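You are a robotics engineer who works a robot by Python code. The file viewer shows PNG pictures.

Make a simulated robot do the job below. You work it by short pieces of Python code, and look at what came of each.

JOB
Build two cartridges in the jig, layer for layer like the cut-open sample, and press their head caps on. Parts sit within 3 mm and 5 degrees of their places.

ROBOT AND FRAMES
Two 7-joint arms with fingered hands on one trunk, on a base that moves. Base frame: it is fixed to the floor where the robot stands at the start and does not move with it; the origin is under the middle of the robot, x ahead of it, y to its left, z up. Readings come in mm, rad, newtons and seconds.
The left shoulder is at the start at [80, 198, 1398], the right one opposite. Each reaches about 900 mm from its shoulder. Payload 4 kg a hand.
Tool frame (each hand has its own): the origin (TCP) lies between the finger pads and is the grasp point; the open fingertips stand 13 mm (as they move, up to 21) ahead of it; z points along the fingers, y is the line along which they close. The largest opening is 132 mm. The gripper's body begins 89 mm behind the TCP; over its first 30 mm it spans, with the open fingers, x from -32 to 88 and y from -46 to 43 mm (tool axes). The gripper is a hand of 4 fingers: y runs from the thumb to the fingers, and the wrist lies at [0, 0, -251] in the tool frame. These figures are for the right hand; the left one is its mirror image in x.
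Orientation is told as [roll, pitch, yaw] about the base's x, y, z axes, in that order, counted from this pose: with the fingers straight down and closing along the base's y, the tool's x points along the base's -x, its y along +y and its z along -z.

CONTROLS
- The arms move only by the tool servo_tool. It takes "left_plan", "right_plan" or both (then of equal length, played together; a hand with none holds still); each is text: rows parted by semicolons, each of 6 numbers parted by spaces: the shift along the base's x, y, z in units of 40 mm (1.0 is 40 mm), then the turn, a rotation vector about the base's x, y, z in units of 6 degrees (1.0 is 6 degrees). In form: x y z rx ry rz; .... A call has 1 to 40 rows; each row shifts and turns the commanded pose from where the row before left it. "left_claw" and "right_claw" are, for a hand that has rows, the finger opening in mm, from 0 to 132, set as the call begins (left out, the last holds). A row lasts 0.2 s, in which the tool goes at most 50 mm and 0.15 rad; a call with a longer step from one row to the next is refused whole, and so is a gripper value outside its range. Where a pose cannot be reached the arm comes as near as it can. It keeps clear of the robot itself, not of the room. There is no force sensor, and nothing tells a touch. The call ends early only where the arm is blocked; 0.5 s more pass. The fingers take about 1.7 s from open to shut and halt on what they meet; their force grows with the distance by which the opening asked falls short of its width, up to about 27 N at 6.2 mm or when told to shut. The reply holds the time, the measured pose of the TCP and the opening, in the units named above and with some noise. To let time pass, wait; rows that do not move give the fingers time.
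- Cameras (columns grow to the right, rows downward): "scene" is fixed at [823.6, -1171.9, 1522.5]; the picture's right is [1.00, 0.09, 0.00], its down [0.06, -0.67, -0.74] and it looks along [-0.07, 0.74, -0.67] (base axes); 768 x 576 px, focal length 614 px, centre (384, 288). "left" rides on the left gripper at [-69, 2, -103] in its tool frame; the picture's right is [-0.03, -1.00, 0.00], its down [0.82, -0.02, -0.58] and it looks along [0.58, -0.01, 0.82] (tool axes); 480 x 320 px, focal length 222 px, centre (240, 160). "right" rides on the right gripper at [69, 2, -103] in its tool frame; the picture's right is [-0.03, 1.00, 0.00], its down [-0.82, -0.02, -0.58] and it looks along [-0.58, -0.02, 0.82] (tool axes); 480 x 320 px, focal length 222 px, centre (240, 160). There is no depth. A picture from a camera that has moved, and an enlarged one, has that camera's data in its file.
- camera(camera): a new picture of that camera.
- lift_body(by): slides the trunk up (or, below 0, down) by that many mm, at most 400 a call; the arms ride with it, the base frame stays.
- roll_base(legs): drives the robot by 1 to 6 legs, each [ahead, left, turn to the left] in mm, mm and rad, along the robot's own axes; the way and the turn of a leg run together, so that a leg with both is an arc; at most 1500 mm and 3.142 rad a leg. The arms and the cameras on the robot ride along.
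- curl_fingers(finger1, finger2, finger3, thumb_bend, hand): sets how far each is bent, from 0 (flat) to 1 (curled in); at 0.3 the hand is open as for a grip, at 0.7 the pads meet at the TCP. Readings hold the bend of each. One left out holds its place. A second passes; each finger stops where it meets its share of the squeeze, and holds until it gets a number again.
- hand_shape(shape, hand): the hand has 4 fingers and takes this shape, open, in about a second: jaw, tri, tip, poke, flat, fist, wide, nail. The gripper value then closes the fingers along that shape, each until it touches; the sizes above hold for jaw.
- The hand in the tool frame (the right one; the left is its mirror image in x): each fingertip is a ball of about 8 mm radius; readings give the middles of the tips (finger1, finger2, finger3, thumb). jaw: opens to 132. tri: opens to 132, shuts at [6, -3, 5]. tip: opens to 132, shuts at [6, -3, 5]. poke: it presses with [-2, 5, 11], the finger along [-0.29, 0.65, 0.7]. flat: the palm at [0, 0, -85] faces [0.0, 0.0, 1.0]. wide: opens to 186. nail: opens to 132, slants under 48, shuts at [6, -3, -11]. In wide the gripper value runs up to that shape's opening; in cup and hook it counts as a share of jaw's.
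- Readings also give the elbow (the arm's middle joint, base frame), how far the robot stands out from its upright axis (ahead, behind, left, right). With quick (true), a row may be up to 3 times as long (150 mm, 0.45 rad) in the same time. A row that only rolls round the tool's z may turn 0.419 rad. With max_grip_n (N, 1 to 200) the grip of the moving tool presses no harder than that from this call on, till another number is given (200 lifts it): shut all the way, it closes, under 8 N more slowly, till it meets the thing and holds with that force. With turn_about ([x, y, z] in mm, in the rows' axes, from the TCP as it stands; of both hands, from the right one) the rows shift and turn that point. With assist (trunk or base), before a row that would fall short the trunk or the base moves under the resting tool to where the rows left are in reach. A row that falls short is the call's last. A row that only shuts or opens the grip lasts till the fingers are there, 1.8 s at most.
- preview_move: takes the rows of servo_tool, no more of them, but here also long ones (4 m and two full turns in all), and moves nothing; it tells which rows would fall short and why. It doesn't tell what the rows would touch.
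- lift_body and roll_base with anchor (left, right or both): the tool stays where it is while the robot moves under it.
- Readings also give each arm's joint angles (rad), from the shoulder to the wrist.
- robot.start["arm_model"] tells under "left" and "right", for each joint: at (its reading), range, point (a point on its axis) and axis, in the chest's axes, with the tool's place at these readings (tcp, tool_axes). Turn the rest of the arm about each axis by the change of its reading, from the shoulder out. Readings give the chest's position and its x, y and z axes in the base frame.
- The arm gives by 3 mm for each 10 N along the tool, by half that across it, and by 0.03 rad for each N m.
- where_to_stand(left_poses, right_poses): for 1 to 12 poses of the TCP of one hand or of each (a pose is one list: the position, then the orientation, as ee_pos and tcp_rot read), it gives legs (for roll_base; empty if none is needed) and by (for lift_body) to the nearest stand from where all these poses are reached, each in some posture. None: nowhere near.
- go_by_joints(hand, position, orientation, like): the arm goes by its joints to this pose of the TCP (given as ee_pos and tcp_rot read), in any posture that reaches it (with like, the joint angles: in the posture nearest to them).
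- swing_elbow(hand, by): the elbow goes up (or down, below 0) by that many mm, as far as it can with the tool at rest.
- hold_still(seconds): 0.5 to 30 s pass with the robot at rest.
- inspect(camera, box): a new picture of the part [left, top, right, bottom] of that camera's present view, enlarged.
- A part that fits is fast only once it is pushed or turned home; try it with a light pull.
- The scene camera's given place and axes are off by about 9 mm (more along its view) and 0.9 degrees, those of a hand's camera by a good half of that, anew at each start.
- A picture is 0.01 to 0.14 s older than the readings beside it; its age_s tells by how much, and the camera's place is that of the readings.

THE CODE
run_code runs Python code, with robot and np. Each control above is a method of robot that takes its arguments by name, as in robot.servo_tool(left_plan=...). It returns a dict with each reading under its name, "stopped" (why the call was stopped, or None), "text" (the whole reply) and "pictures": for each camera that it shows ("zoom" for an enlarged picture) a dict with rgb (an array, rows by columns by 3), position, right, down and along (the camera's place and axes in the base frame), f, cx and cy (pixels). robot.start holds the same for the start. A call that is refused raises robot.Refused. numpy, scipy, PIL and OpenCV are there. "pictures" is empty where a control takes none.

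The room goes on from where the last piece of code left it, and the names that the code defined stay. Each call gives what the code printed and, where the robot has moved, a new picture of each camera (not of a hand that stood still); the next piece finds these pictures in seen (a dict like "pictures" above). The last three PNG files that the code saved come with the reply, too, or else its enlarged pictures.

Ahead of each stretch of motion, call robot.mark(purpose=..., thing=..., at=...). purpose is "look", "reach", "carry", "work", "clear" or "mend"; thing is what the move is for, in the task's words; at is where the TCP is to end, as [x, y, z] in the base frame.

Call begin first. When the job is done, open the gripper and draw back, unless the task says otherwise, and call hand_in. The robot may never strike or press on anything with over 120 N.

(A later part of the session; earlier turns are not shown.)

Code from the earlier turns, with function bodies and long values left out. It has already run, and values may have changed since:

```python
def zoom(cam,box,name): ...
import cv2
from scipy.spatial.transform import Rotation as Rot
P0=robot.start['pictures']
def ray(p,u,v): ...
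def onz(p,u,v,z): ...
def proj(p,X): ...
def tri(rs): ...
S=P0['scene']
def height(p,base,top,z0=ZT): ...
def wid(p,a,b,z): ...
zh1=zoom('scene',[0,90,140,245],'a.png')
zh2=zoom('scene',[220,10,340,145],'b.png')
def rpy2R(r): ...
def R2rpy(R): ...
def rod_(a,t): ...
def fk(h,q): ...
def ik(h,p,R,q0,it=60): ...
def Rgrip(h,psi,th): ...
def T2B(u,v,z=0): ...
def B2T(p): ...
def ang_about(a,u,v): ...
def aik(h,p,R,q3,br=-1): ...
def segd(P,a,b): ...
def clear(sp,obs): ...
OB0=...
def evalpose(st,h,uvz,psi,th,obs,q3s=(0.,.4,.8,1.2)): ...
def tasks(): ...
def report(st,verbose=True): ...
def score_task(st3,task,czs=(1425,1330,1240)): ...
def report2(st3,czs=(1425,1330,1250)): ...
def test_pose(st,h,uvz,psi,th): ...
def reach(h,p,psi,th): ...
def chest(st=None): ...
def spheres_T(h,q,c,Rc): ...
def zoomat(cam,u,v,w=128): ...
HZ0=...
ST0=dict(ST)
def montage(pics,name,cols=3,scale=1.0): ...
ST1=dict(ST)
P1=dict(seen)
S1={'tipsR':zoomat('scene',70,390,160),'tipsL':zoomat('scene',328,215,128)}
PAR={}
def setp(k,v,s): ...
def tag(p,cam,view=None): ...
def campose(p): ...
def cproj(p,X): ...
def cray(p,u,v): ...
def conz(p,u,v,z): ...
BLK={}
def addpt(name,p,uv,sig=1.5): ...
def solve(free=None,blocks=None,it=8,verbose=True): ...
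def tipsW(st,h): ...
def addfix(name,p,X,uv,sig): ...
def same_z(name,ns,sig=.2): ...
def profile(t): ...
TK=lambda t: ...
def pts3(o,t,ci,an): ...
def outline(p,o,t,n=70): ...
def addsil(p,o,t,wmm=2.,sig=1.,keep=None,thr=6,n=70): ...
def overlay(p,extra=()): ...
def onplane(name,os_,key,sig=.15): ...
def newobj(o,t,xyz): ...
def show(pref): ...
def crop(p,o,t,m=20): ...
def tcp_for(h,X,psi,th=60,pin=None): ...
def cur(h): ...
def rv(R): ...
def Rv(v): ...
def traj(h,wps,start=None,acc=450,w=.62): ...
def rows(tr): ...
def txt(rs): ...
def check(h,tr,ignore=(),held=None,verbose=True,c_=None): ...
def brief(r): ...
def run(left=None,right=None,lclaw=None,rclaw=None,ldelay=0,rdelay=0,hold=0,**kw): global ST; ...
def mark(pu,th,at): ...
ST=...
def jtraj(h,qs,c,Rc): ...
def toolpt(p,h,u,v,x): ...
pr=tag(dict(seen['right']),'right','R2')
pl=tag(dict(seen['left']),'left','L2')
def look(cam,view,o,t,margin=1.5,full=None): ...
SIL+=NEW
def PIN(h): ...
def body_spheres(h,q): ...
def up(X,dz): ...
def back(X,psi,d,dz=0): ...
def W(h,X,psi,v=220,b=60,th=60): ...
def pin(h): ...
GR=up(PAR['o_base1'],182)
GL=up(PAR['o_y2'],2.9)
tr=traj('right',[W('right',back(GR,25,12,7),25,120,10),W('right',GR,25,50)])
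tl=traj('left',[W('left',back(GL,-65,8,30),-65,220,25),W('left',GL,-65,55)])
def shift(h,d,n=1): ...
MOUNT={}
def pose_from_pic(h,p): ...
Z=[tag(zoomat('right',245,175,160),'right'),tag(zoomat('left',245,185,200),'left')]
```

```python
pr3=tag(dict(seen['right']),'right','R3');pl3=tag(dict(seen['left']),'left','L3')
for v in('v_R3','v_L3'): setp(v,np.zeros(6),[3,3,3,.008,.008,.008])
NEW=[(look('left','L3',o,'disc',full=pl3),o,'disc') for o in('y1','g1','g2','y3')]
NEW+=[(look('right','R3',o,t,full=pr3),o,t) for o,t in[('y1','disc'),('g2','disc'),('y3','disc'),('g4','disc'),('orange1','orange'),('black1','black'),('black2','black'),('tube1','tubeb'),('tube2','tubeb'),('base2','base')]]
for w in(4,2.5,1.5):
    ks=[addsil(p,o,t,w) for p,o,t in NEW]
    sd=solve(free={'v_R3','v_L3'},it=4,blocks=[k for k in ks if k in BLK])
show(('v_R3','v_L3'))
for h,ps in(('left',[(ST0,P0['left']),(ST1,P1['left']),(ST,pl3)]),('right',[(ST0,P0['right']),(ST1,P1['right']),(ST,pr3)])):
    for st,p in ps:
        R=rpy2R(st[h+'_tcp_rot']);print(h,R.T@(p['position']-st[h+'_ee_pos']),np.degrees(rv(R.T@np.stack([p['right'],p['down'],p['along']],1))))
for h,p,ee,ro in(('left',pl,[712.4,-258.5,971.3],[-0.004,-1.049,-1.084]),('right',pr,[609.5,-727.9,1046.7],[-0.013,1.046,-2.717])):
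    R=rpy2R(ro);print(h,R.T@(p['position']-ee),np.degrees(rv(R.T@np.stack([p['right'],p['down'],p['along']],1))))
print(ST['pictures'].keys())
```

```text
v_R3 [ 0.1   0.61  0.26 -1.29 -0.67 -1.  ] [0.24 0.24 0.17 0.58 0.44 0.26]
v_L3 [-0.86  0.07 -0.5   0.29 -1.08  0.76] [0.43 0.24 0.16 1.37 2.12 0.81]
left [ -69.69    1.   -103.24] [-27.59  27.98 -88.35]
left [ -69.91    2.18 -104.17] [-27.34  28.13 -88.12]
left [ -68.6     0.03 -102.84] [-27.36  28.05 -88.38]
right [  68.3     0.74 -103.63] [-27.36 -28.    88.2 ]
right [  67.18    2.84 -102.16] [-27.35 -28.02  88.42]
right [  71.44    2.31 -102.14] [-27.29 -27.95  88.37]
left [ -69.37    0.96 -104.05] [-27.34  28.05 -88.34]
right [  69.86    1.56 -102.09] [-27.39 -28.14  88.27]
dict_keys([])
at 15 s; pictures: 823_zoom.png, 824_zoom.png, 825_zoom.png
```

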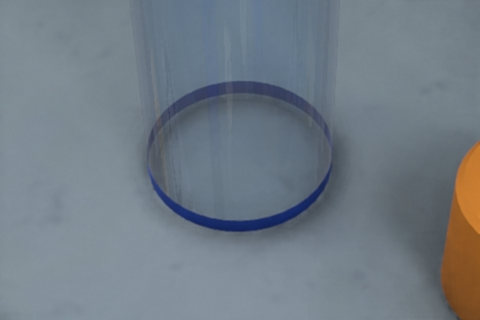

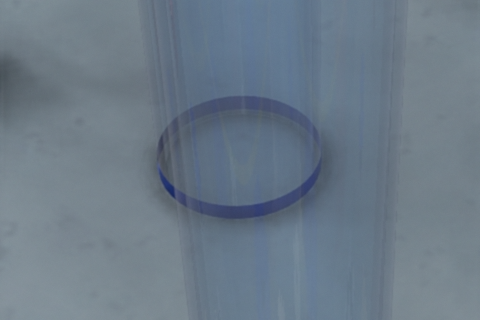

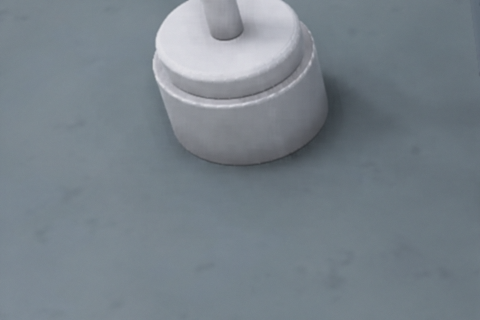

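```python
MOUNT={'left':(np.array([-69.2,1.6,-103.0]),Rv(np.radians([-27.37,28.04,-88.3]))),'right':(np.array([69.2,1.6,-103.0]),Rv(np.radians([-27.37,-28.04,88.3])))}
def cur(h): return pose_from_pic(h,robot.camera(camera=h)['pictures'][h])
def tipsP(h,p,w=132):
    P,R=pose_from_pic(h,p);s=1 if h=='right' else -1;y=w/2+8
    return P+np.array([[18*s,y,5],[-18*s,y,5],[-18*s,-y,5],[18*s,-y,5]])@R.T
for p,pp,h,obs,sg in [(zh1,P0,'right',{0:(392,325),1:(470,328),2:(323,521),3:(236,518)},3),(zh2,P0,'left',{0:(476,370),3:(414,514),2:(331,510)},3),(S1['tipsR'],P1,'right',{2:(392,469),3:(231,461)},5),(S1['tipsL'],P1,'left',{0:(524,127),1:(386,122),2:(299,461),3:(451,469)},5),
    (HZ0['right'][0],P0,'right',{3:(246,90),2:(308,243)},6),(HZ0['right'][1],P0,'right',{0:(255,72),1:(194,233)},6),(HZ0['left'][0],P0,'left',{0:(232,78),1:(297,255)},6),(HZ0['left'][1],P0,'left',{3:(255,82),2:(178,252)},6)]:
    W_=tipsP(h,pp[h])
    for i,uv in obs.items(): addfix('tip%d'%i,p,W_[i],uv,sg)
for k in PAR:
    if k[:2]=='v_': setp(k,np.zeros(6),[.2,.2,.2,.0005,.0005,.0005])
SIL+=NEW
sd=solve(it=5);show(('cam','Z','v_','o_base','o_jig','o_y2'))
for h,G in(('right',up(PAR['o_base1'],182)),('left',up(PAR['o_y2'],2.9))):
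    P,R=cur(h);print(h,P,'part in tool',R.T@(G-P),'pin-part',pin(h)-G)
Z=[tag(zoomat('right',245,175,100),'right'),tag(zoomat('left',245,185,160),'left')]
montage([overlay(Z[0],[*tipsP('right',Z[0],12),GR]),overlay(Z[1],[*tipsP('left',Z[1],50),up(GL,3)])],'a.png',2,1.5)
```

```text
cam_scene [-5.15  0.16 -3.79  9.89  3.87  8.73] [0.49 0.45 0.61 0.42 0.5  0.38]
cam_left [-4.17 -5.43  8.67  0.48  2.19  3.83] [0.26 0.25 0.28 0.77 0.61 0.68]
cam_right [-2.6  -2.   -6.43 -7.29 -4.64 -4.29] [0.18 0.2  0.33 0.42 0.44 0.58]
v_L1 [ 0.27  0.01  0.3  -0.08  0.42 -0.01] [0.16 0.19 0.16 0.47 0.44 0.43]
v_R1 [-0.11  0.04 -0.07 -0.17 -0.04 -0.05] [0.18 0.18 0.18 0.41 0.43 0.4 ]
v_R0 [ 0.22 -0.08  0.03  0.13  0.53 -0.12] [0.18 0.18 0.19 0.42 0.44 0.47]
v_L0 [ 0.02  0.08 -0.05 -0.06  0.02 -0.  ] [0.19 0.19 0.2  0.5  0.5  0.5 ]
ZT [821.46] [0.23]
ZD [841.21] [0.24]
ZJ [831.46] [0.27]
o_y2 [ 711.99 -409.05  841.18] [0.17 0.19 0.24]
o_base1 [ 653.61 -708.39  821.35] [0.17 0.14 0.23]
o_base2 [ 993.2  -390.06  821.27] [0.31 0.28 0.24]
o_jig1 [ 574.13 -381.74  831.49] [0.18 0.22 0.26]
o_jig2 [ 608.36 -266.72  831.44] [0.22 0.27 0.27]
v_R2 [-0.06 -0.23 -0.07  0.8  -0.35  0.62] [0.16 0.16 0.15 0.38 0.37 0.34]
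v_L2 [ 0.24 -0.12 -0.01  0.04  0.23  0.13] [0.15 0.16 0.15 0.45 0.44 0.4 ]
v_R3 [-0.05  0.26  0.1  -0.79 -0.17 -0.48] [0.16 0.16 0.16 0.39 0.38 0.35]
v_L3 [-0.54  0.01 -0.22  0.09 -0.66 -0.1 ] [0.15 0.15 0.15 0.46 0.46 0.44]
right [ 658.29 -707.35 1022.22] part in tool [-18.69  -1.06   5.33] pin-part [ 0.5  -0.94  0.77]
left [ 712.74 -414.35  863.6 ] part in tool [19.45  1.58  5.39] pin-part [-1.26 -1.02  1.45]
at 15 s; pictures: a.png
```

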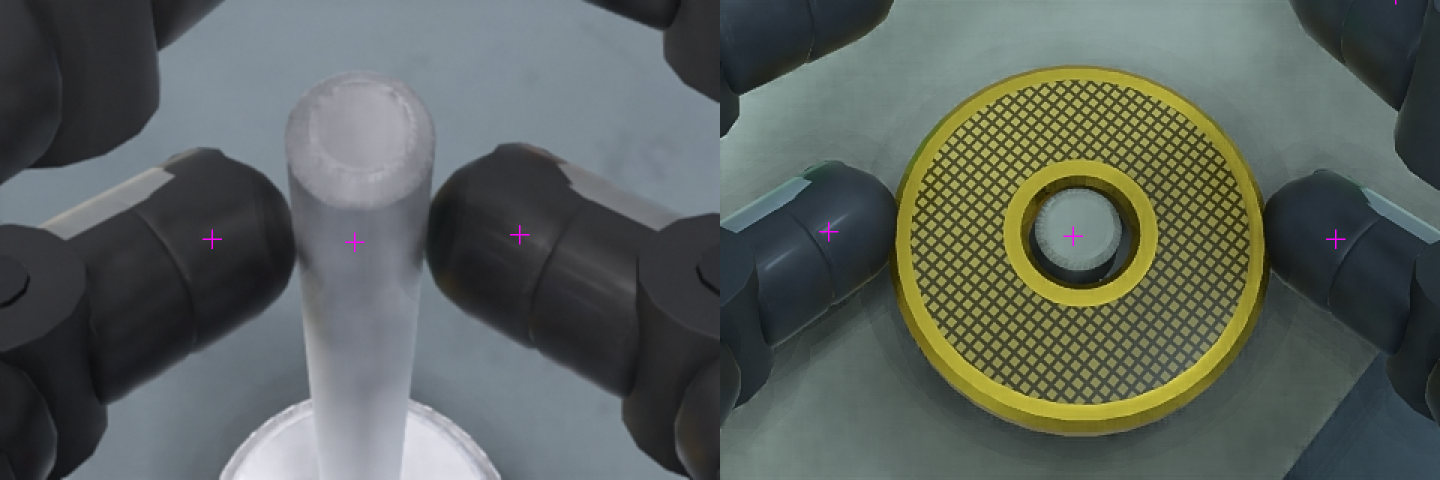

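```python
def lift(h,dz,v=90):
    p,R=cur(h);return traj(h,[(p+[0,0,dz],R,v,0)],acc=300)
tl=lift('left',30);tr=lift('right',30)
mark('carry','base with rod (right hand), gold mesh disc (left hand)',tr[-1][0])
run(left=tl,right=tr)
print(ST['left_fingertips'],ST['right_fingertips'],ST['left_bend'],ST['right_bend'])
Z=[tag(zoomat('scene',290,410),'scene'),tag(zoomat('scene',*cproj(S,pin('left'))),'scene'),tag(zoomat('right',245,190,160),'right'),tag(zoomat('left',245,185,200),'left')]
montage(Z,'a.png',2)
```

```text
t 16.5 stopped None chest [147.7, -343.0, 1409.0]
  left [712.4, -413.3, 893.4] [-0.001, -1.044, -1.136] w 43.3 q [-0.19, 0.005, 0.454, 0.949, 1.346, -1.126, 0.483] elb [328.2, -160.8, 1106.5]
  right [658.2, -708.1, 1050.9] [0.004, 1.048, -2.702] w 8.3 q [0.855, -0.473, 1.042, 1.253, 1.531, -1.747, 0.899] elb [253.5, -568.2, 1132.9]
  ["left joints allow a turn about the tool's z of: [3.491, -2.793]", "right joints allow a turn about the tool's z of: [2.269, -4.014]"]
  err left [-0.73  1.48  0.71] [-0.01  0.   -0.03]
  err right [ 0.72 -1.23 -0.96] [-0.08  0.03  0.03]
[[-17.9, 29.6, 5.4], [18.5, 29.7, 5.3], [17.8, -30.8, 6.3], [-18.0, -29.7, 4.8]] [[18.6, 4.6, 1.5], [-18.2, 10.8, 4.4], [-18.1, -11.0, 4.4], [18.4, -5.1, 3.3]] [0.57, 0.56, 0.56, 0.57] [0.72, 0.69, 0.69, 0.69]
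at 17 s; pictures: scene, right, left, a.png
```

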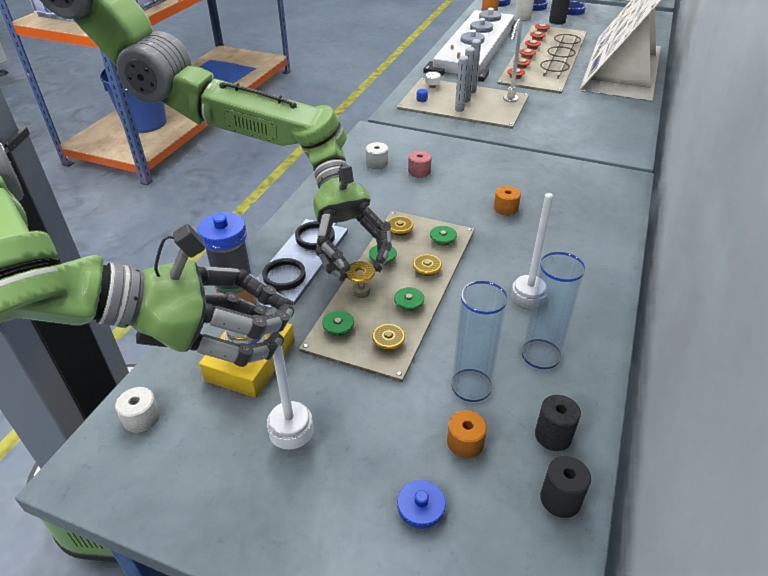

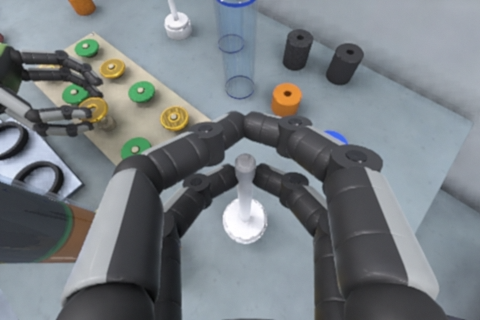

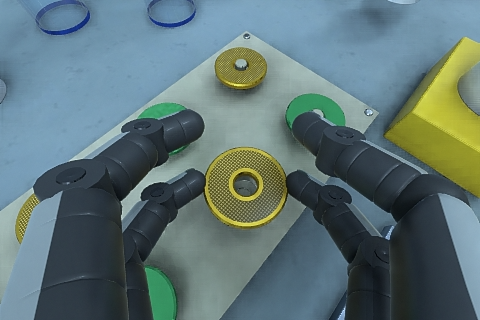

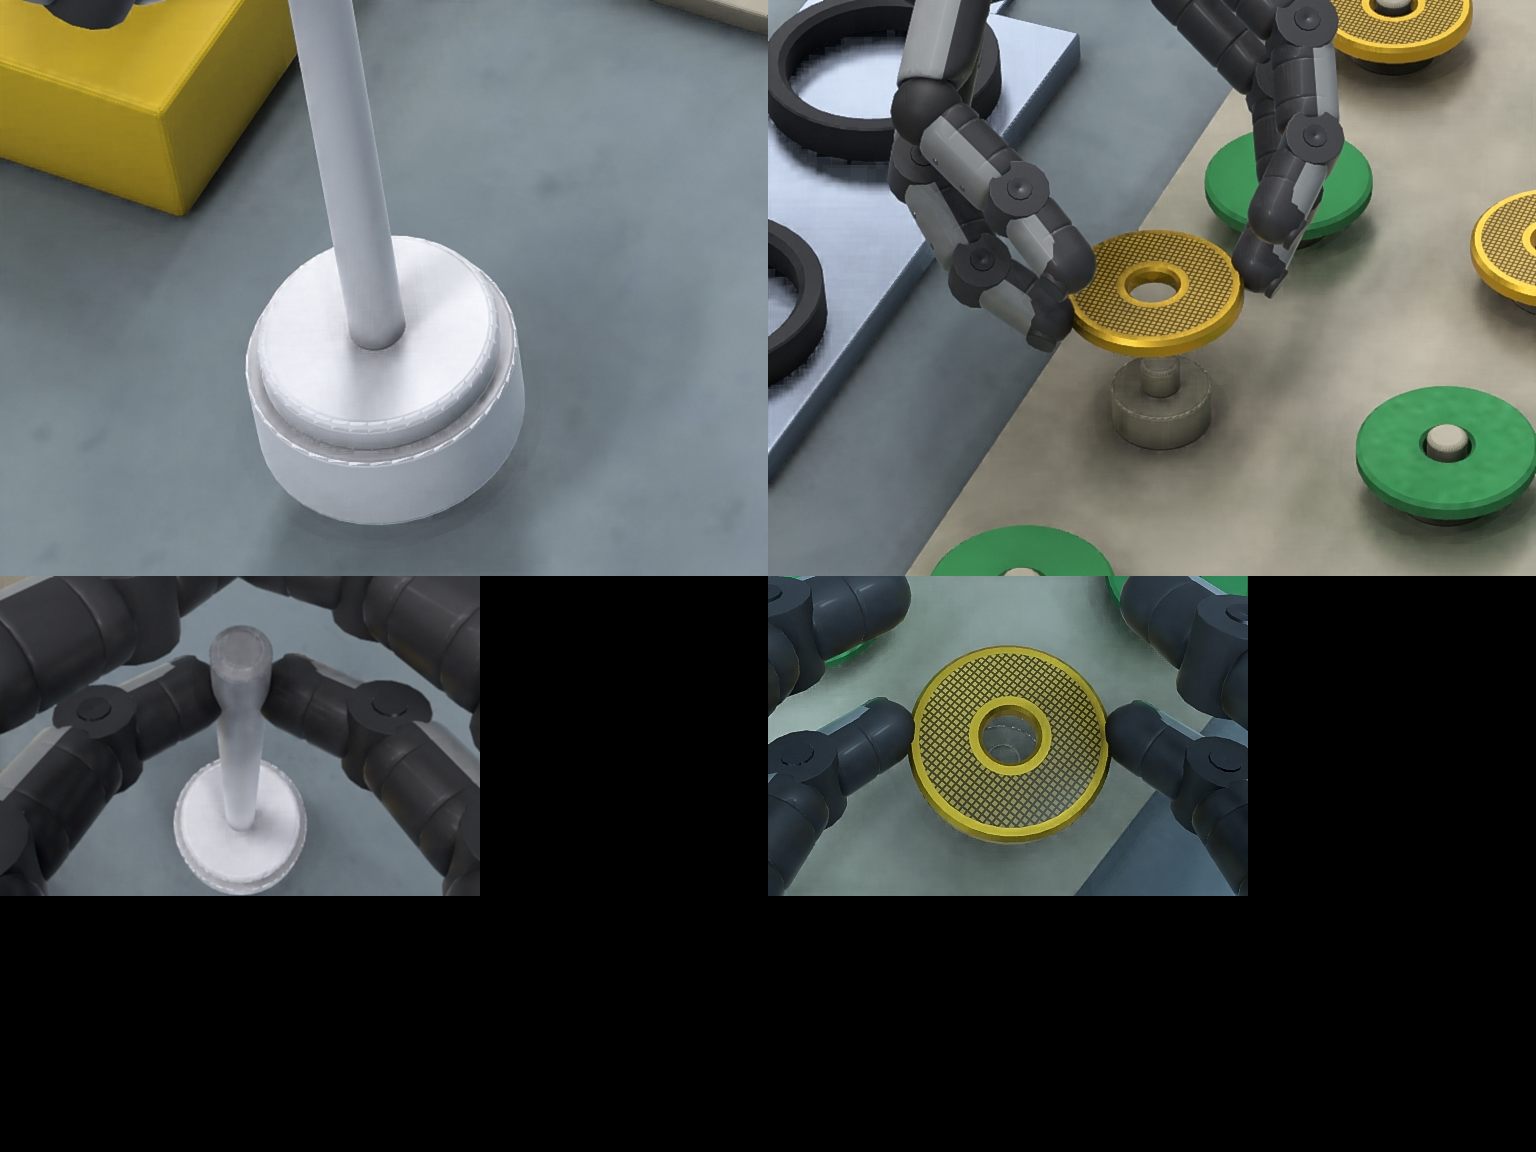

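```python
CNT=[0]
def measure(X0,items,tilt=.03,pos=(6,6,6),ws=(4,2.5,1.2),name=None,tilt0=(0,0),keep={}):
    """items: (camera,type). fits a round part's place (x,y,z of its foot) and lean"""
    CNT[0]+=1;o='m%d'%CNT[0];setp('o_'+o,[*X0[:3],*tilt0],[*pos,tilt,tilt]);full={}
    L=[]
    for cam,t in items:
        if cam not in full: full[cam]=tag(robot.camera(camera=cam)['pictures'][cam],cam)
        L.append((look(cam,None,o,t,full=full[cam]),o,t))
    for w in ws:
        ks=[addsil(p,o,t,w,keep=keep.get((p['cam'],t))) for p,o,t in L];s=solve(free={'o_'+o},blocks=[k for k in ks if k in BLK],it=5)
    res=[round(float(np.median(np.abs(BLK[k][1]()))),2) if k in BLK else None for k in ks]
    for k in ks: BLK.pop(k,None)
    X=PAR['o_'+o].copy();print(name or o,X[:3],'lean deg',np.degrees(X[3:]),'sd',s['o_'+o][:3],np.degrees(s['o_'+o][3:]),'res',res)
    CROPS.extend(crop(*x) for x in L);return X
CROPS=[]
def flush(name='m.png',cols=5):
    montage(CROPS,name,min(cols,len(CROPS)));CROPS.clear()
XB=measure(pin('right')-[0,0,182],[('scene','base'),('scene','rod'),('right','base'),('right','rod')],name='base1')
XD=measure(pin('left')-[0,0,4],[('scene','disc'),('left','disc')],name='disc')
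print('pinR',pin('right'),'pinL',pin('left'))
flush(cols=6)
```

```text
base1 [ 654.1  -710.01  851.57] lean deg [ 0.06 -0.13] sd [0.08 0.11 0.18] [0.05 0.05] res [0.22, 0.17, 0.56, 0.34]
disc [ 710.06 -408.65  871.54] lean deg [0.2  0.34] sd [0.08 0.07 0.12] [0.59 0.36] res [0.4, 0.14]
pinR [ 654.83 -710.58 1033.16] pinL [ 710.   -408.6   876.23]
at 17 s; pictures: m.png
```

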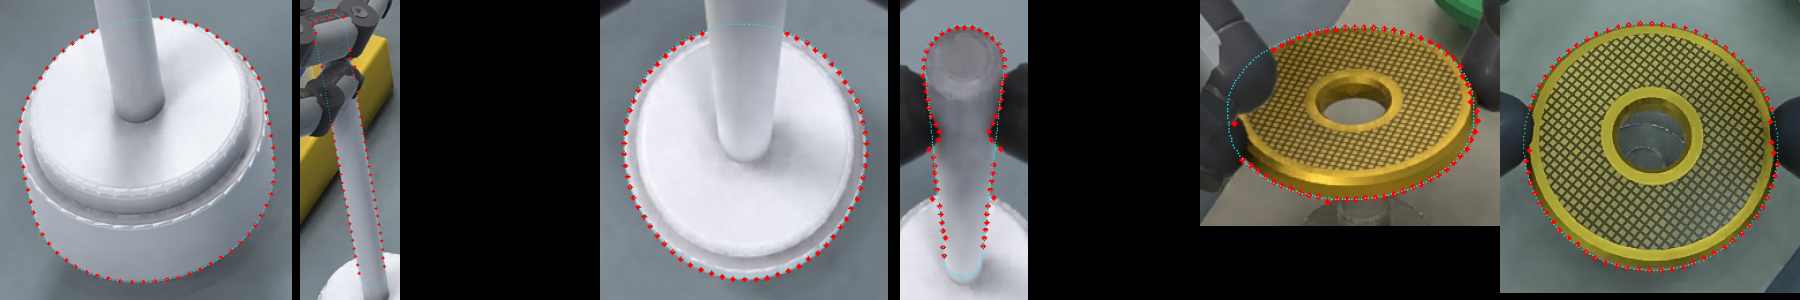

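```python
J1=PAR['o_jig1'].copy();J2=PAR['o_jig2'].copy();ZJ=PAR['ZJ'][0]
def gone(*ns):
    for n in ns: OB0.pop(n,None)
gone('base1','base1f')
off=pin('right')-XB[:3]
H=up(J1,12+7)+off
tr=traj('right',[W('right',(662,-680,1140),27,200,70),W('right',(665,-540,1150),35,200,70),W('right',up(H,70),42,200,50),W('right',H,42,80)],acc=380)
tl=traj('left',[W('left',(705,-330,1040),-65,160)])
check('right',tr,held=(29,182));check('left',tl)
def armgap(tl,tr,ld=0,rd=0):
    c,Rc=chest();n=max(len(tl)+ld,len(tr)+rd);best=(999,0)
    for i in range(n):
        sp=[]
        for h,t,d in(('left',tl,ld),('right',tr,rd)):
            p,R=t[int(np.clip(i-d,0,len(t)-1))];q=None
            for q3 in(.6,.3,1.,0):
                if q is None: q=aik(h,Rc.T@(p-c),Rc.T@R,q3)
            sp.append(None if q is None else body_spheres(h,q))
        if sp[0] is None or sp[1] is None: continue
        d=(np.linalg.norm(sp[0][:,None,:3]-sp[1][None,:,:3],axis=2)-sp[0][:,None,3]-sp[1][None,:,3]).min()
        best=min(best,(round(d),i))
    print('arm gap',best)
armgap(tl,tr)
```

```text
right 17 rows; least clearance 60 sample at 17 held (41, 'sample')
  q5 [np.float64(1.6), np.float64(1.6), np.float64(1.7), np.float64(1.6), np.float64(1.5), np.float64(1.3), np.float64(1.1), np.float64(1.0), np.float64(1.0)] 
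  q6 [np.float64(-1.9), np.float64(-1.9), np.float64(-2.1), np.float64(-2.1), np.float64(-2.0), np.float64(-1.9), np.float64(-1.5), np.float64(-1.4), np.float64(-1.3)] 
  q2 [np.float64(-0.1), np.float64(-0.1), np.float64(-0.1), np.float64(-0.1), np.float64(-0.2), np.float64(-0.3), np.float64(-0.8), np.float64(-0.6), np.float64(-0.6)]
   every row is in reach
left 8 rows; least clearance 125 cap2 at 0 held (999, None)
  q5 [np.float64(1.3), np.float64(1.3), np.float64(1.3), np.float64(1.4), np.float64(1.5)] 
  q6 [np.float64(-1.1), np.float64(-1.2), np.float64(-1.4), np.float64(-1.6), np.float64(-1.7)] 
  q2 [np.float64(0.0), np.float64(0.0), np.float64(-0.0), np.float64(-0.0), np.float64(-0.0)]
   every row is in reach
arm gap (48, 15)
at 17 s; pictures: scene
```

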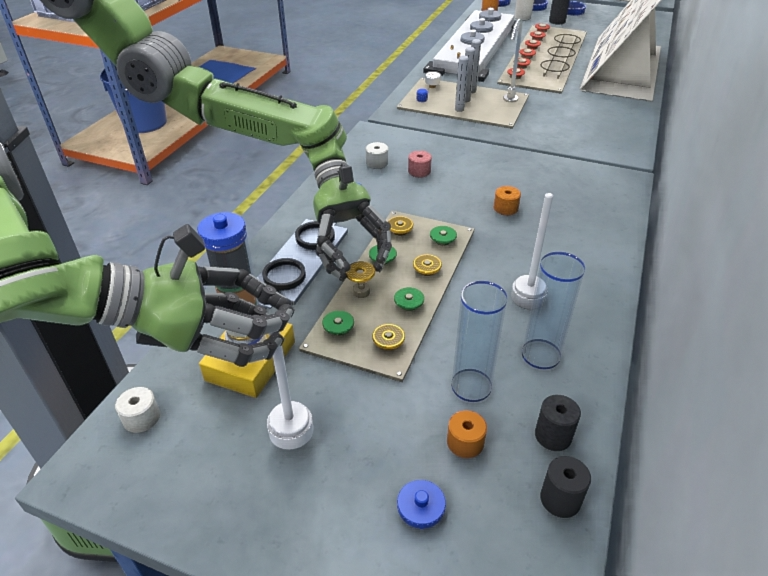

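```python
tl=traj('left',[W('left',(715,-315,1040),-65,160)])
mark('carry','base with rod, to the first jig ring',tr[-1][0])
run(left=tl,right=tr)
XB=measure(pin('right')-off,[('scene','base'),('scene','rod'),('right','base'),('right','rod')],name='base1')
print('offset from ring',XB[:3]-J1,'pinR',pin('right'))
flush(cols=6)
```

```text
t 19.0 stopped stopped in row 10 (right hand): the arm was blocked; the commanded pose is now the measured one chest [146.4, -340.9, 1396.0]
  left [718.2, -318.8, 1056.3] [0.0, -1.052, -1.131] w 43.2 q [0.042, -0.209, 0.895, 1.19, 1.464, -1.684, 0.972] elb [321.8, -140.2, 1121.9]
  right [652.0, -516.5, 1160.5] [0.016, 1.037, -2.517] w 8.3 q [0.408, -0.754, 1.234, 1.703, 1.375, -1.789, 1.354] elb [221.0, -537.1, 1141.5]
  ["left joints allow a turn about the tool's z of: [4.014, -2.269]", "right joints allow a turn about the tool's z of: [0.0, -4.712]", 'stopped in row 10 (right hand): the arm was blocked; the commanded pose is now the measured one']
  err left [ 2.37 -0.96 -0.84] [-0.2   0.01  0.15]
  err right [  76.3  -147.68  110.07] [-0.42  0.37 -7.18]
base1 [ 647.35 -532.01  960.09] lean deg [0.96 0.71] sd [0.1  0.11 0.18] [0.05 0.04] res [1.52, 0.92, 0.12, 0.18]
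offset from ring [  73.22 -150.26  128.6 ] pinR [ 651.08 -529.71 1142.38]
at 20 s; pictures: scene, right, left, m.png
```

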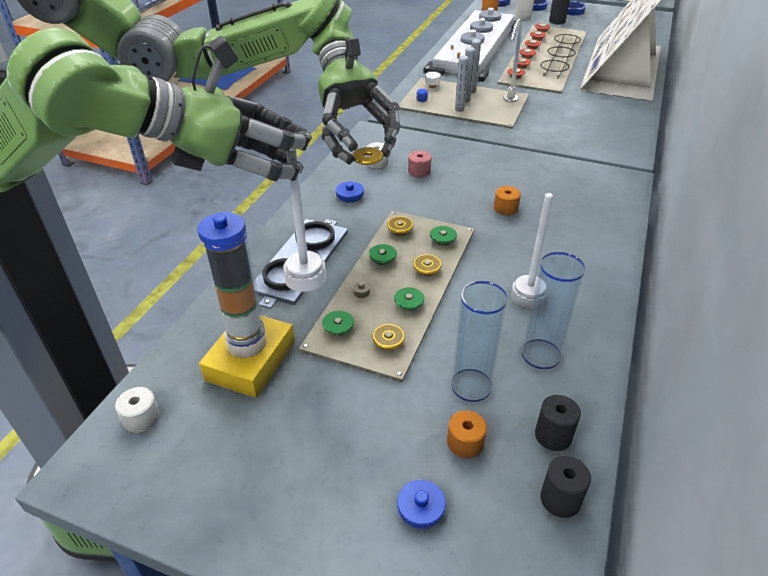

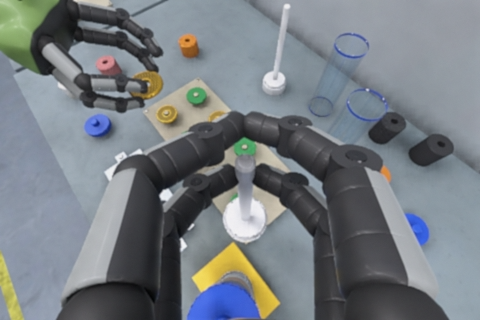

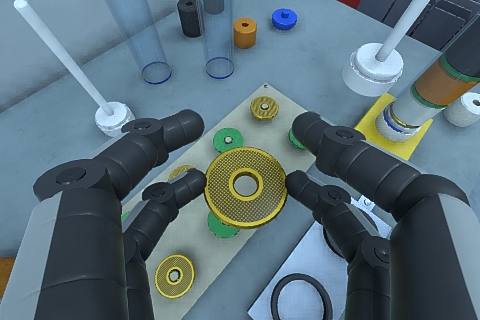

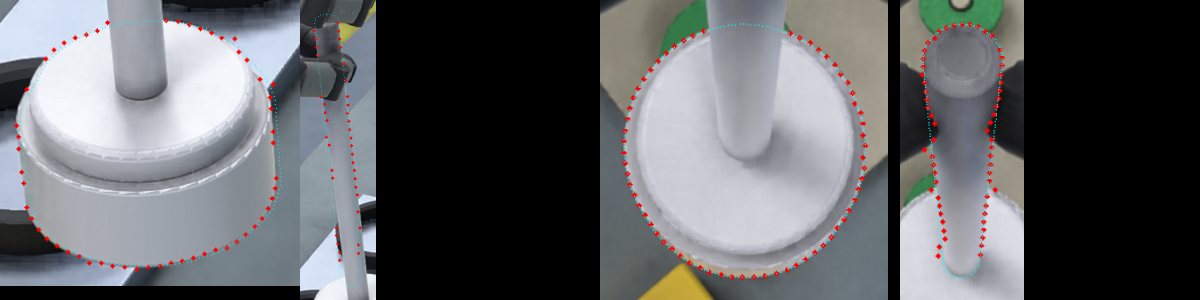

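```python
print(ST['text'])
c,Rc=chest();print(fk('right',np.array(ST['right_joint angles']))[2].round())
tr=traj('right',[W('right',up(H,70),42,200,50),W('right',H,42,80)],acc=380)
print(robot.preview_move(right_plan=txt(rows(tr)))['text'])
for d in ['-1 0 0 0 0 0','0 1 0 0 0 0','0 0 1 0 0 0','0 0 -1 0 0 0','0 0 0 0 0 1','0 0 0 0 0 -1']:
    print(d,robot.preview_move(right_plan='; '.join([d]*4))['text'].split('\n')[0])
zoom('scene',[0,0,320,240],'a.png');
```

```text
t: 19.0
left_ee_pos: [718.2, -318.8, 1056.3]
left_tcp_rot: [0.0, -1.052, -1.131]
left_width: 43.2
left_shape: jaw
left_bend: [0.57, 0.57, 0.56, 0.57]
left_fingertips: [[-17.9, 29.6, 5.4], [18.5, 29.7, 5.3], [18.7, -30.5, 4.9], [-18.0, -29.7, 4.8]]
left_joint angles: [0.042, -0.209, 0.895, 1.19, 1.464, -1.684, 0.972]
left_elbow: [321.8, -140.2, 1121.9]
right_ee_pos: [652.0, -516.5, 1160.5]
right_tcp_rot: [0.016, 1.037, -2.517]
right_width: 8.3
right_shape: jaw
right_bend: [0.72, 0.69, 0.69, 0.69]
right_fingertips: [[18.6, 4.6, 1.5], [-18.2, 10.8, 4.4], [-18.1, -11.0, 4.4], [18.4, -5.1, 3.3]]
right_joint angles: [0.408, -0.754, 1.234, 1.703, 1.375, -1.789, 1.354]
right_elbow: [221.0, -537.1, 1141.5]
left joints allow a turn about the tool's z of: [4.014, -2.269]
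right joints allow a turn about the tool's z of: [0.0, -4.712]
trunk travel left (down, up): [-806.0, 34.0]
robot x, y, heading: [142.3, -343.2, 0.01]
stands out: [625.0, 275.0, 275.0, 357.0]
chest position: [146.4, -340.9, 1396.0]
chest axes: [[0.9999, 0.0103, -0.001], [-0.0103, 0.9999, -0.0001], [0.001, 0.0001, 1.0]]
stopped in row 10 (right hand): the arm was blocked; the commanded pose is now the measured one
[[  77. -196.  101.]
 [  77. -196.    0.]
 [ -28. -151. -122.]
 [  73. -194. -254.]
 [ 165. -234. -227.]
 [ 321. -301. -108.]
 [ 371. -267. -143.]]
every row is in reach
right fingertips at the last pose, as now bent (base frame): [[588.0, -375.0, 1065.0], [580.0, -390.0, 1032.0], [566.0, -374.0, 1032.0], [582.0, -367.0, 1064.0]]
-1 0 0 0 0 0 every row is in reach
0 1 0 0 0 0 every row is in reach
0 0 1 0 0 0 every row is in reach
0 0 -1 0 0 0 every row is in reach
0 0 0 0 0 1 every row is in reach
0 0 0 0 0 -1 every row is in reach
at 20 s; pictures: scene, a.png
```

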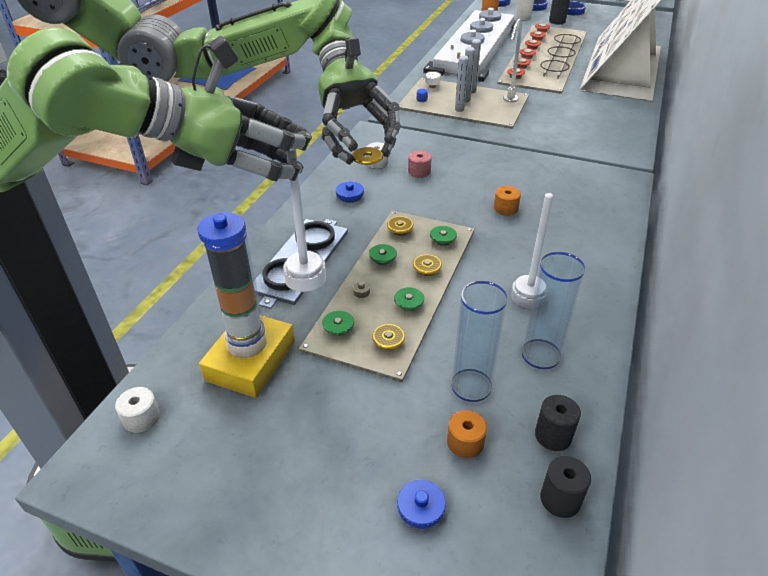

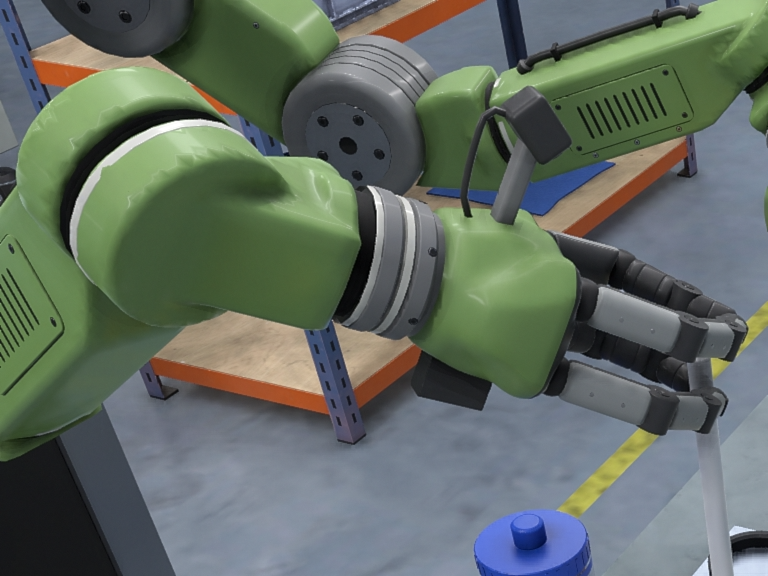

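```python
def colgap(h,q):
    _,_,pts,axs=fk(h,q);s=1 if h=='left' else -1;g=999
    for i in(2,3):
        a=axs[i][:2]/np.linalg.norm(axs[i][:2]);b=np.array([-a[1],a[0]])
        for P in([-85,130*s],[-85,90*s],[-85,50*s],[-125,130*s],[-165,130*s]):
            d=np.array(P)-pts[i][:2];e=np.array([abs(d@a)-50,abs(d@b)-62]);g=min(g,np.linalg.norm(np.maximum(e,0))+min(e.max(),0))
    return g
def natq(h,p,R,k=.76):
    best=None
    for q3 in np.arange(0,1.65,.05):
        q=aik(h,p,R,q3)
        if q is not None and (best is None or abs(q[2]-k*q[3])<abs(best[2]-k*best[3])): best=q
    return best
print('blocked pose',colgap('right',np.array(ST['right_joint angles'])),'start',colgap('right',np.array(ST0['right_joint angles'])))
_check=check
def check(h,tr,ignore=(),held=None,c_=None):
    _check(h,tr,ignore,held,False,c_);c,Rc=chest();c=c if c_ is None else c_
    qs=[natq(h,Rc.T@(p-c),Rc.T@R) for p,R in tr]
    f=lambda g:' '.join('--' if q is None else g(q) for q in qs[::2]+qs[-1:])
    print('   col',' '.join('--' if q is None else '%d'%colgap(h,q) for q in qs),'\n   q2',f(lambda q:'%.1f'%q[1]),'| q5',f(lambda q:'%.1f'%q[4]),'| q6',f(lambda q:'%.1f'%q[5]))
for psi in(42,35,30):
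    tr=traj('right',[W('right',(650,-440,1120),33,180,50),W('right',up(H,45),psi,160,30),W('right',H,psi,80)],acc=380)
    check('right',tr,held=(29,182));armgap([cur('left')],tr)
```

```text
blocked pose -1.385430613675311 start 14.7948009814626
right 10 rows; least clearance 60 sample at 10 held (40, 'sample')
   every row is in reach
   col 2 0 -5 -18 -1 7 16 22 23 23 23 
   q2 -0.7 -0.8 -1.0 -1.1 -1.1 -1.1 -1.1 | q5 1.4 1.3 1.0 1.0 1.0 1.0 1.0 | q6 -1.8 -1.7 -1.4 -1.3 -1.2 -1.1 -1.1
arm gap (62, 5)
right 10 rows; least clearance 67 sample at 5 held (40, 'sample')
   every row is in reach
   col 2 0 -5 -18 0 15 28 39 42 42 42 
   q2 -0.7 -0.8 -1.0 -1.1 -1.1 -1.1 -1.1 | q5 1.4 1.3 1.0 0.8 0.8 0.8 0.8 | q6 -1.8 -1.7 -1.4 -1.2 -1.0 -1.0 -1.0
arm gap (61, 5)
right 10 rows; least clearance 66 sample at 5 held (40, 'sample')
   every row is in reach
   col 2 0 -5 -18 2 20 38 52 56 56 56 
   q2 -0.7 -0.8 -1.0 -1.1 -1.1 -1.1 -1.1 | q5 1.4 1.3 1.0 0.7 0.5 0.5 0.5 | q6 -1.8 -1.7 -1.4 -1.1 -1.0 -0.9 -0.9
arm gap (59, 5)
at 20 s; pictures: scene
```

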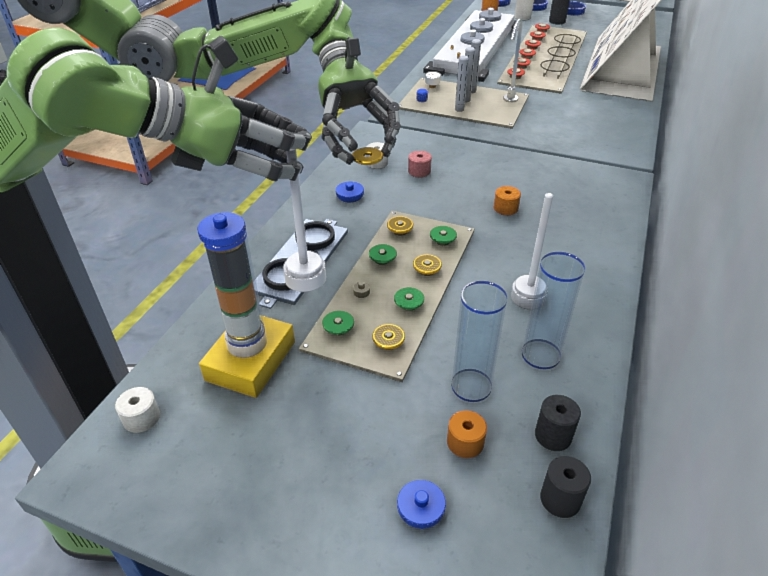

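```python
for v1,p1,psi in(((668,-480,1130),18,25),((660,-460,1125),15,22)):
    tr=traj('right',[W('right',v1,p1,160,50),W('right',up(H,45),psi,160,30),W('right',H,psi,80)],acc=380)
    check('right',tr,held=(29,182));armgap([cur('left')],tr)
```

```text
right 12 rows; least clearance 56 sample at 6 held (40, 'sample')
   every row is in reach
   col 2 0 -8 -17 0 19 32 45 60 69 71 71 71 
   q2 -0.7 -0.8 -1.0 -1.1 -1.1 -1.1 -1.1 -1.1 | q5 1.4 1.2 0.8 0.6 0.4 0.3 0.3 0.3 | q6 -1.8 -1.7 -1.3 -1.1 -1.1 -0.9 -0.8 -0.8
arm gap (58, 8)
right 11 rows; least clearance 59 sample at 6 held (40, 'sample')
   every row is in reach
   col 2 0 -11 -17 14 38 52 65 76 79 79 79 
   q2 -0.7 -0.8 -1.1 -1.1 -1.1 -1.1 -1.1 | q5 1.4 1.2 0.7 0.4 0.2 0.1 0.1 | q6 -1.8 -1.6 -1.2 -1.1 -1.0 -0.9 -0.8
arm gap (54, 7)
at 20 s; pictures: scene
```

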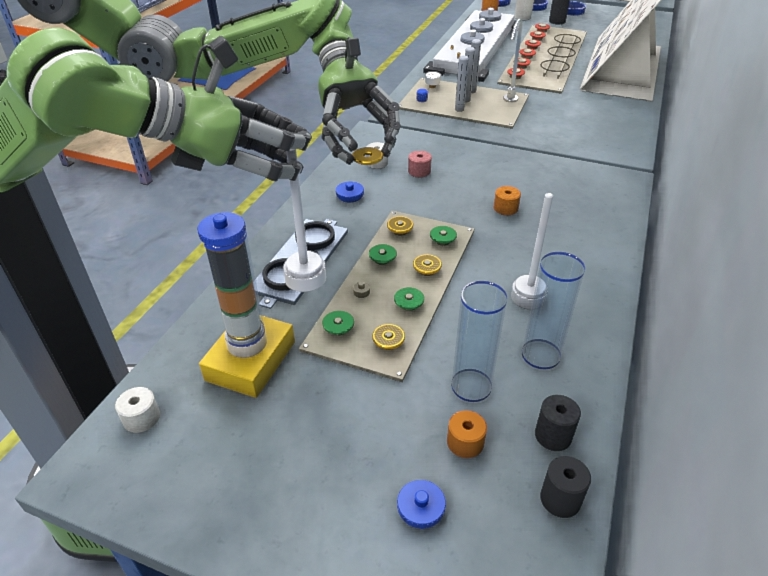

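```python
for vs in([((712,-490,1120),25),((680,-425,1090),18)],[((700,-490,1115),28),((675,-425,1085),22)]):
    tr=traj('right',[W('right',v,p,170,50) for v,p in vs]+[W('right',up(H,25),25,160,30),W('right',H,25,70)],acc=380)
    check('right',tr,held=(29,182));armgap([cur('left')],tr)
```

```text
right 12 rows; least clearance 62 sample at 4 held (40, 'sample')
   every row is in reach
   col 2 2 2 5 2 23 39 49 56 64 70 71 71 
   q2 -0.7 -0.7 -0.7 -0.9 -1.1 -1.1 -1.1 -1.1 | q5 1.4 1.2 0.8 0.5 0.4 0.3 0.3 0.3 | q6 -1.8 -1.7 -1.3 -1.1 -1.0 -0.9 -0.8 -0.8
arm gap (28, 7)
right 11 rows; least clearance 54 sample at 4 held (40, 'sample')
   every row is in reach
   col 2 2 1 1 3 24 38 49 60 69 71 71 
   q2 -0.7 -0.7 -0.8 -1.0 -1.1 -1.1 -1.1 | q5 1.4 1.2 0.9 0.6 0.4 0.3 0.3 | q6 -1.8 -1.6 -1.3 -1.1 -1.0 -0.9 -0.8
arm gap (30, 6)
at 20 s; pictures: scene
```

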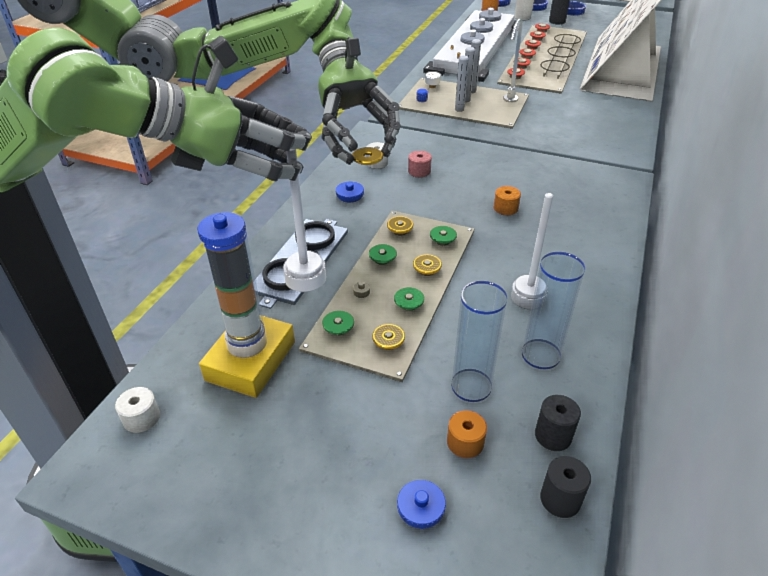

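```python
mark('mend','right elbow, after the blocked stop',cur('right')[0])
ST=robot.swing_elbow(hand='right',by=-50);brief(ST)
print(colgap('right',np.array(ST['right_joint angles'])))
tr=traj('right',[W('right',(680,-470,1115),25,160,50),W('right',(635,-415,1085),22,160,40),W('right',up(H,25),25,160,30),W('right',H,25,70)],acc=380)
check('right',tr,held=(29,182));armgap([cur('left')],tr)
```

```text
t 21.2 stopped None chest [147.7, -341.0, 1393.1]
  left [717.8, -319.5, 1054.2] [0.0, -1.05, -1.131] w 42.8 q [0.042, -0.222, 0.925, 1.168, 1.463, -1.681, 0.965] elb [321.8, -140.2, 1121.9]
  right [653.4, -525.3, 1160.4] [0.01, 1.036, -2.528] w 8.3 q [0.433, -0.707, 1.21, 1.703, 1.405, -1.827, 1.379] elb [230.0, -538.1, 1137.2]
4.3507444528773505
right 10 rows; least clearance 60 sample at 4 held (40, 'sample')
   every row is in reach
   col 2 0 -5 -9 14 32 48 60 69 71 71 
   q2 -0.7 -0.8 -1.0 -1.1 -1.1 -1.1 -1.1 | q5 1.4 1.2 0.8 0.5 0.3 0.3 0.3 | q6 -1.8 -1.6 -1.2 -1.0 -0.9 -0.8 -0.8
arm gap (40, 6)
at 22 s; pictures: scene
```

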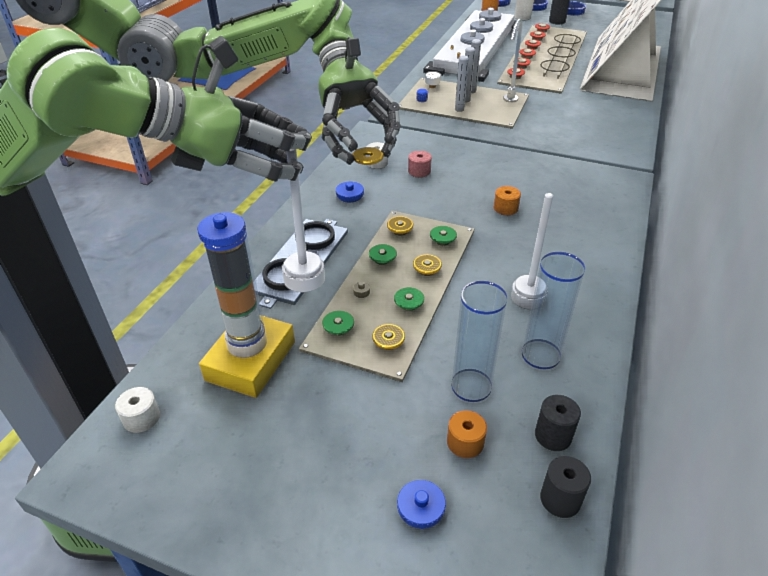

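```python
for vs in([((740,-520,1120),20),((728,-460,1100),10),((640,-410,1085),14)],[((730,-520,1115),24),((722,-465,1095),14),((640,-410,1080),16)]):
    tr=traj('right',[W('right',v,p,170,40) for v,p in vs]+[W('right',up(H,25),25,160,30),W('right',H,25,70)],acc=380)
    check('right',tr,held=(29,182));armgap([cur('left')],tr)
```

```text
right 13 rows; least clearance 66 sample at 9 held (40, 'sample')
   every row is in reach
   col 2 3 6 14 15 20 39 49 59 66 69 71 71 71 
   q2 -0.7 -0.7 -0.6 -0.8 -1.0 -1.1 -1.1 -1.1 | q5 1.4 1.2 0.8 0.4 0.2 0.3 0.3 0.3 | q6 -1.8 -1.7 -1.4 -1.2 -1.0 -1.0 -0.9 -0.8
arm gap (31, 8)
right 13 rows; least clearance 61 sample at 5 held (40, 'sample')
   every row is in reach
   col 2 3 6 14 13 14 32 44 55 63 67 71 71 71 
   q2 -0.7 -0.7 -0.6 -0.8 -1.1 -1.1 -1.1 -1.1 | q5 1.4 1.3 0.9 0.5 0.3 0.3 0.3 0.3 | q6 -1.8 -1.7 -1.4 -1.2 -1.0 -1.0 -0.9 -0.8
arm gap (30, 8)
at 22 s; pictures: scene
```

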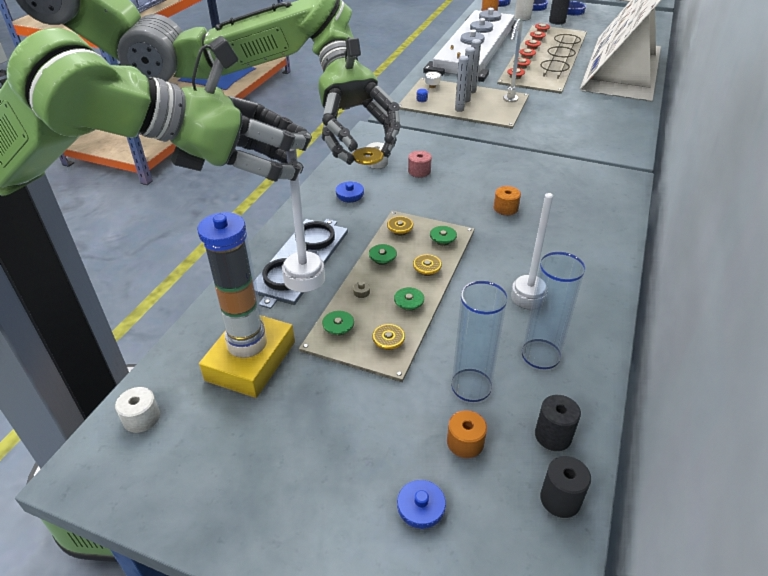

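```python
vs=[((742,-525,1120),20),((728,-465,1100),10),((635,-415,1085),14)]
tr=traj('right',[W('right',v,p,130,40) for v,p in vs]+[W('right',up(H,25),25,130,30),W('right',H,25,60)],acc=300,w=.45)
mark('carry','base with rod, to the first jig ring',tr[-1][0])
run(right=tr)
XB=measure(pin('right')-off,[('scene','base'),('scene','rod'),('right','base'),('right','rod')],name='base1')
print('offset from ring',XB[:3]-J1,'pinR',pin('right'))
flush(cols=6)
```

```text
t 25.5 stopped None chest [147.5, -340.7, 1390.2]
  left [717.9, -319.4, 1054.1] [0.0, -1.05, -1.131] w 42.9 q [0.04, -0.237, 0.97, 1.134, 1.461, -1.677, 0.962] elb [320.3, -136.4, 1125.3]
  right [579.5, -379.5, 1051.2] [0.002, 1.05, -2.703] w 8.3 q [-0.403, -1.002, 0.815, 2.033, 0.269, -0.927, 1.785] elb [99.7, -593.2, 1128.8]
  ["right joints allow a turn about the tool's z of: [1.222, -4.712]"]
  err right [0.54 0.63 1.16] [-0.14 -0.15 -0.07]
base1 [ 574.05 -381.91  850.49] lean deg [0.19 0.07] sd [0.09 0.11 0.15] [0.05 0.05] res [0.13, 0.43, 0.52, 0.42]
offset from ring [-0.08 -0.17 19.  ] pinR [ 575.42 -381.73 1033.23]
at 26 s; pictures: scene, right, m.png
```

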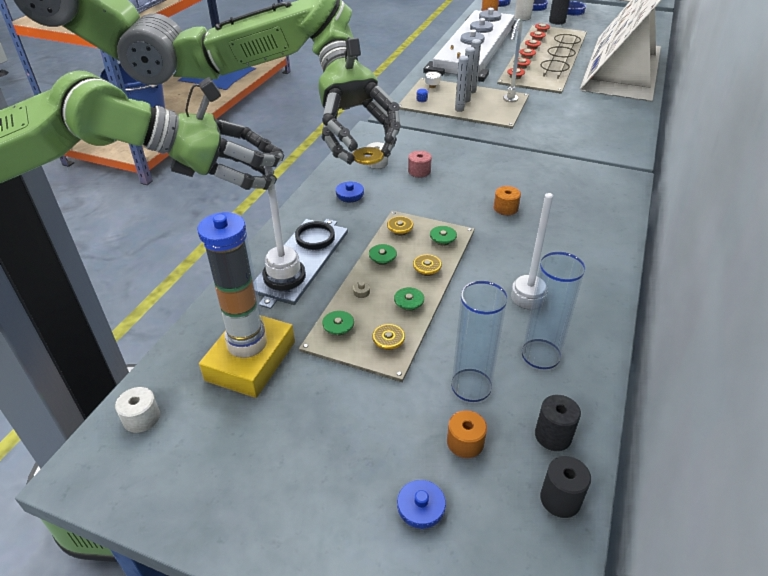

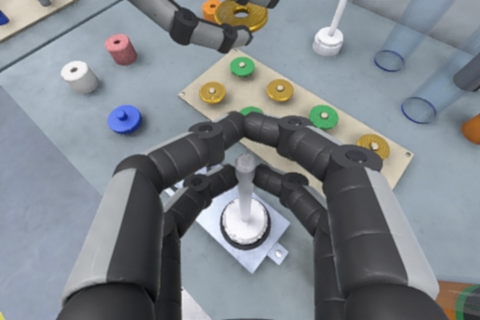

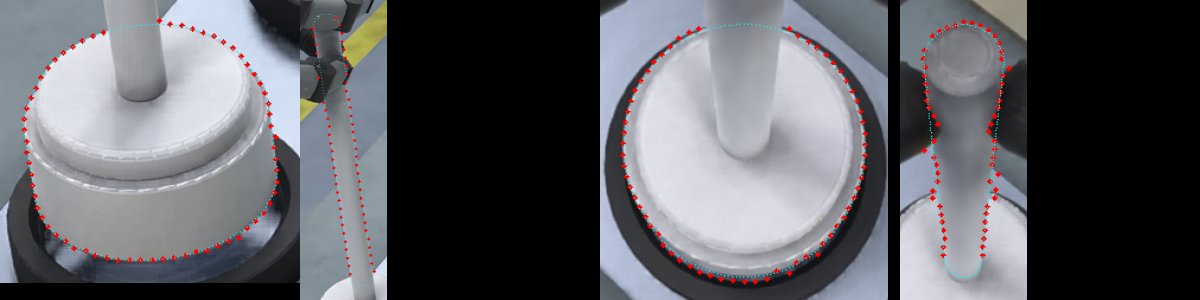

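```python
def move(h,d,v=50,acc=200):
    p,R=cur(h);return traj(h,[(p+np.array(d),R,v,0)],acc=acc)
tr=move('right',[0,0,-19.8],30)
mark('carry','base with rod, into the first jig ring',tr[-1][0])
run(right=tr)
XB=measure(pin('right')-off,[('scene','base'),('scene','rod'),('right','rod')],name='base1',keep={('scene','base'):lambda U,N,c1,c2:N[:,1]<.3})
print('offset from ring',XB[:3]-J1,'pinR',pin('right'))
CROPS.append(cv2.resize(zoomat('scene',284,270)['rgb'],(400,300)))
flush(cols=6)
```

```text
t 27.2 stopped None chest [145.3, -342.0, 1387.0]
  left [717.4, -319.3, 1054.4] [0.0, -1.05, -1.131] w 43.2 q [0.04, -0.246, 0.995, 1.121, 1.463, -1.679, 0.965] elb [320.8, -138.8, 1123.5]
  right [577.2, -379.3, 1031.6] [0.003, 1.05, -2.704] w 8.3 q [-0.405, -0.974, 0.763, 2.016, 0.255, -0.88, 1.773] elb [99.9, -591.0, 1118.6]
  ["right joints allow a turn about the tool's z of: [1.222, -4.712]"]
  err right [-0.6   0.19  0.04] [ 0.08 -0.01  0.04]
base1 [ 573.88 -381.85  831.61] lean deg [-0.01  0.12] sd [0.14 0.25 0.26] [0.07 0.08] res [0.1, 0.16, 0.28]
offset from ring [-0.25 -0.11  0.12] pinR [ 574.82 -381.52 1013.47]
at 27 s; pictures: scene, right, m.png
```

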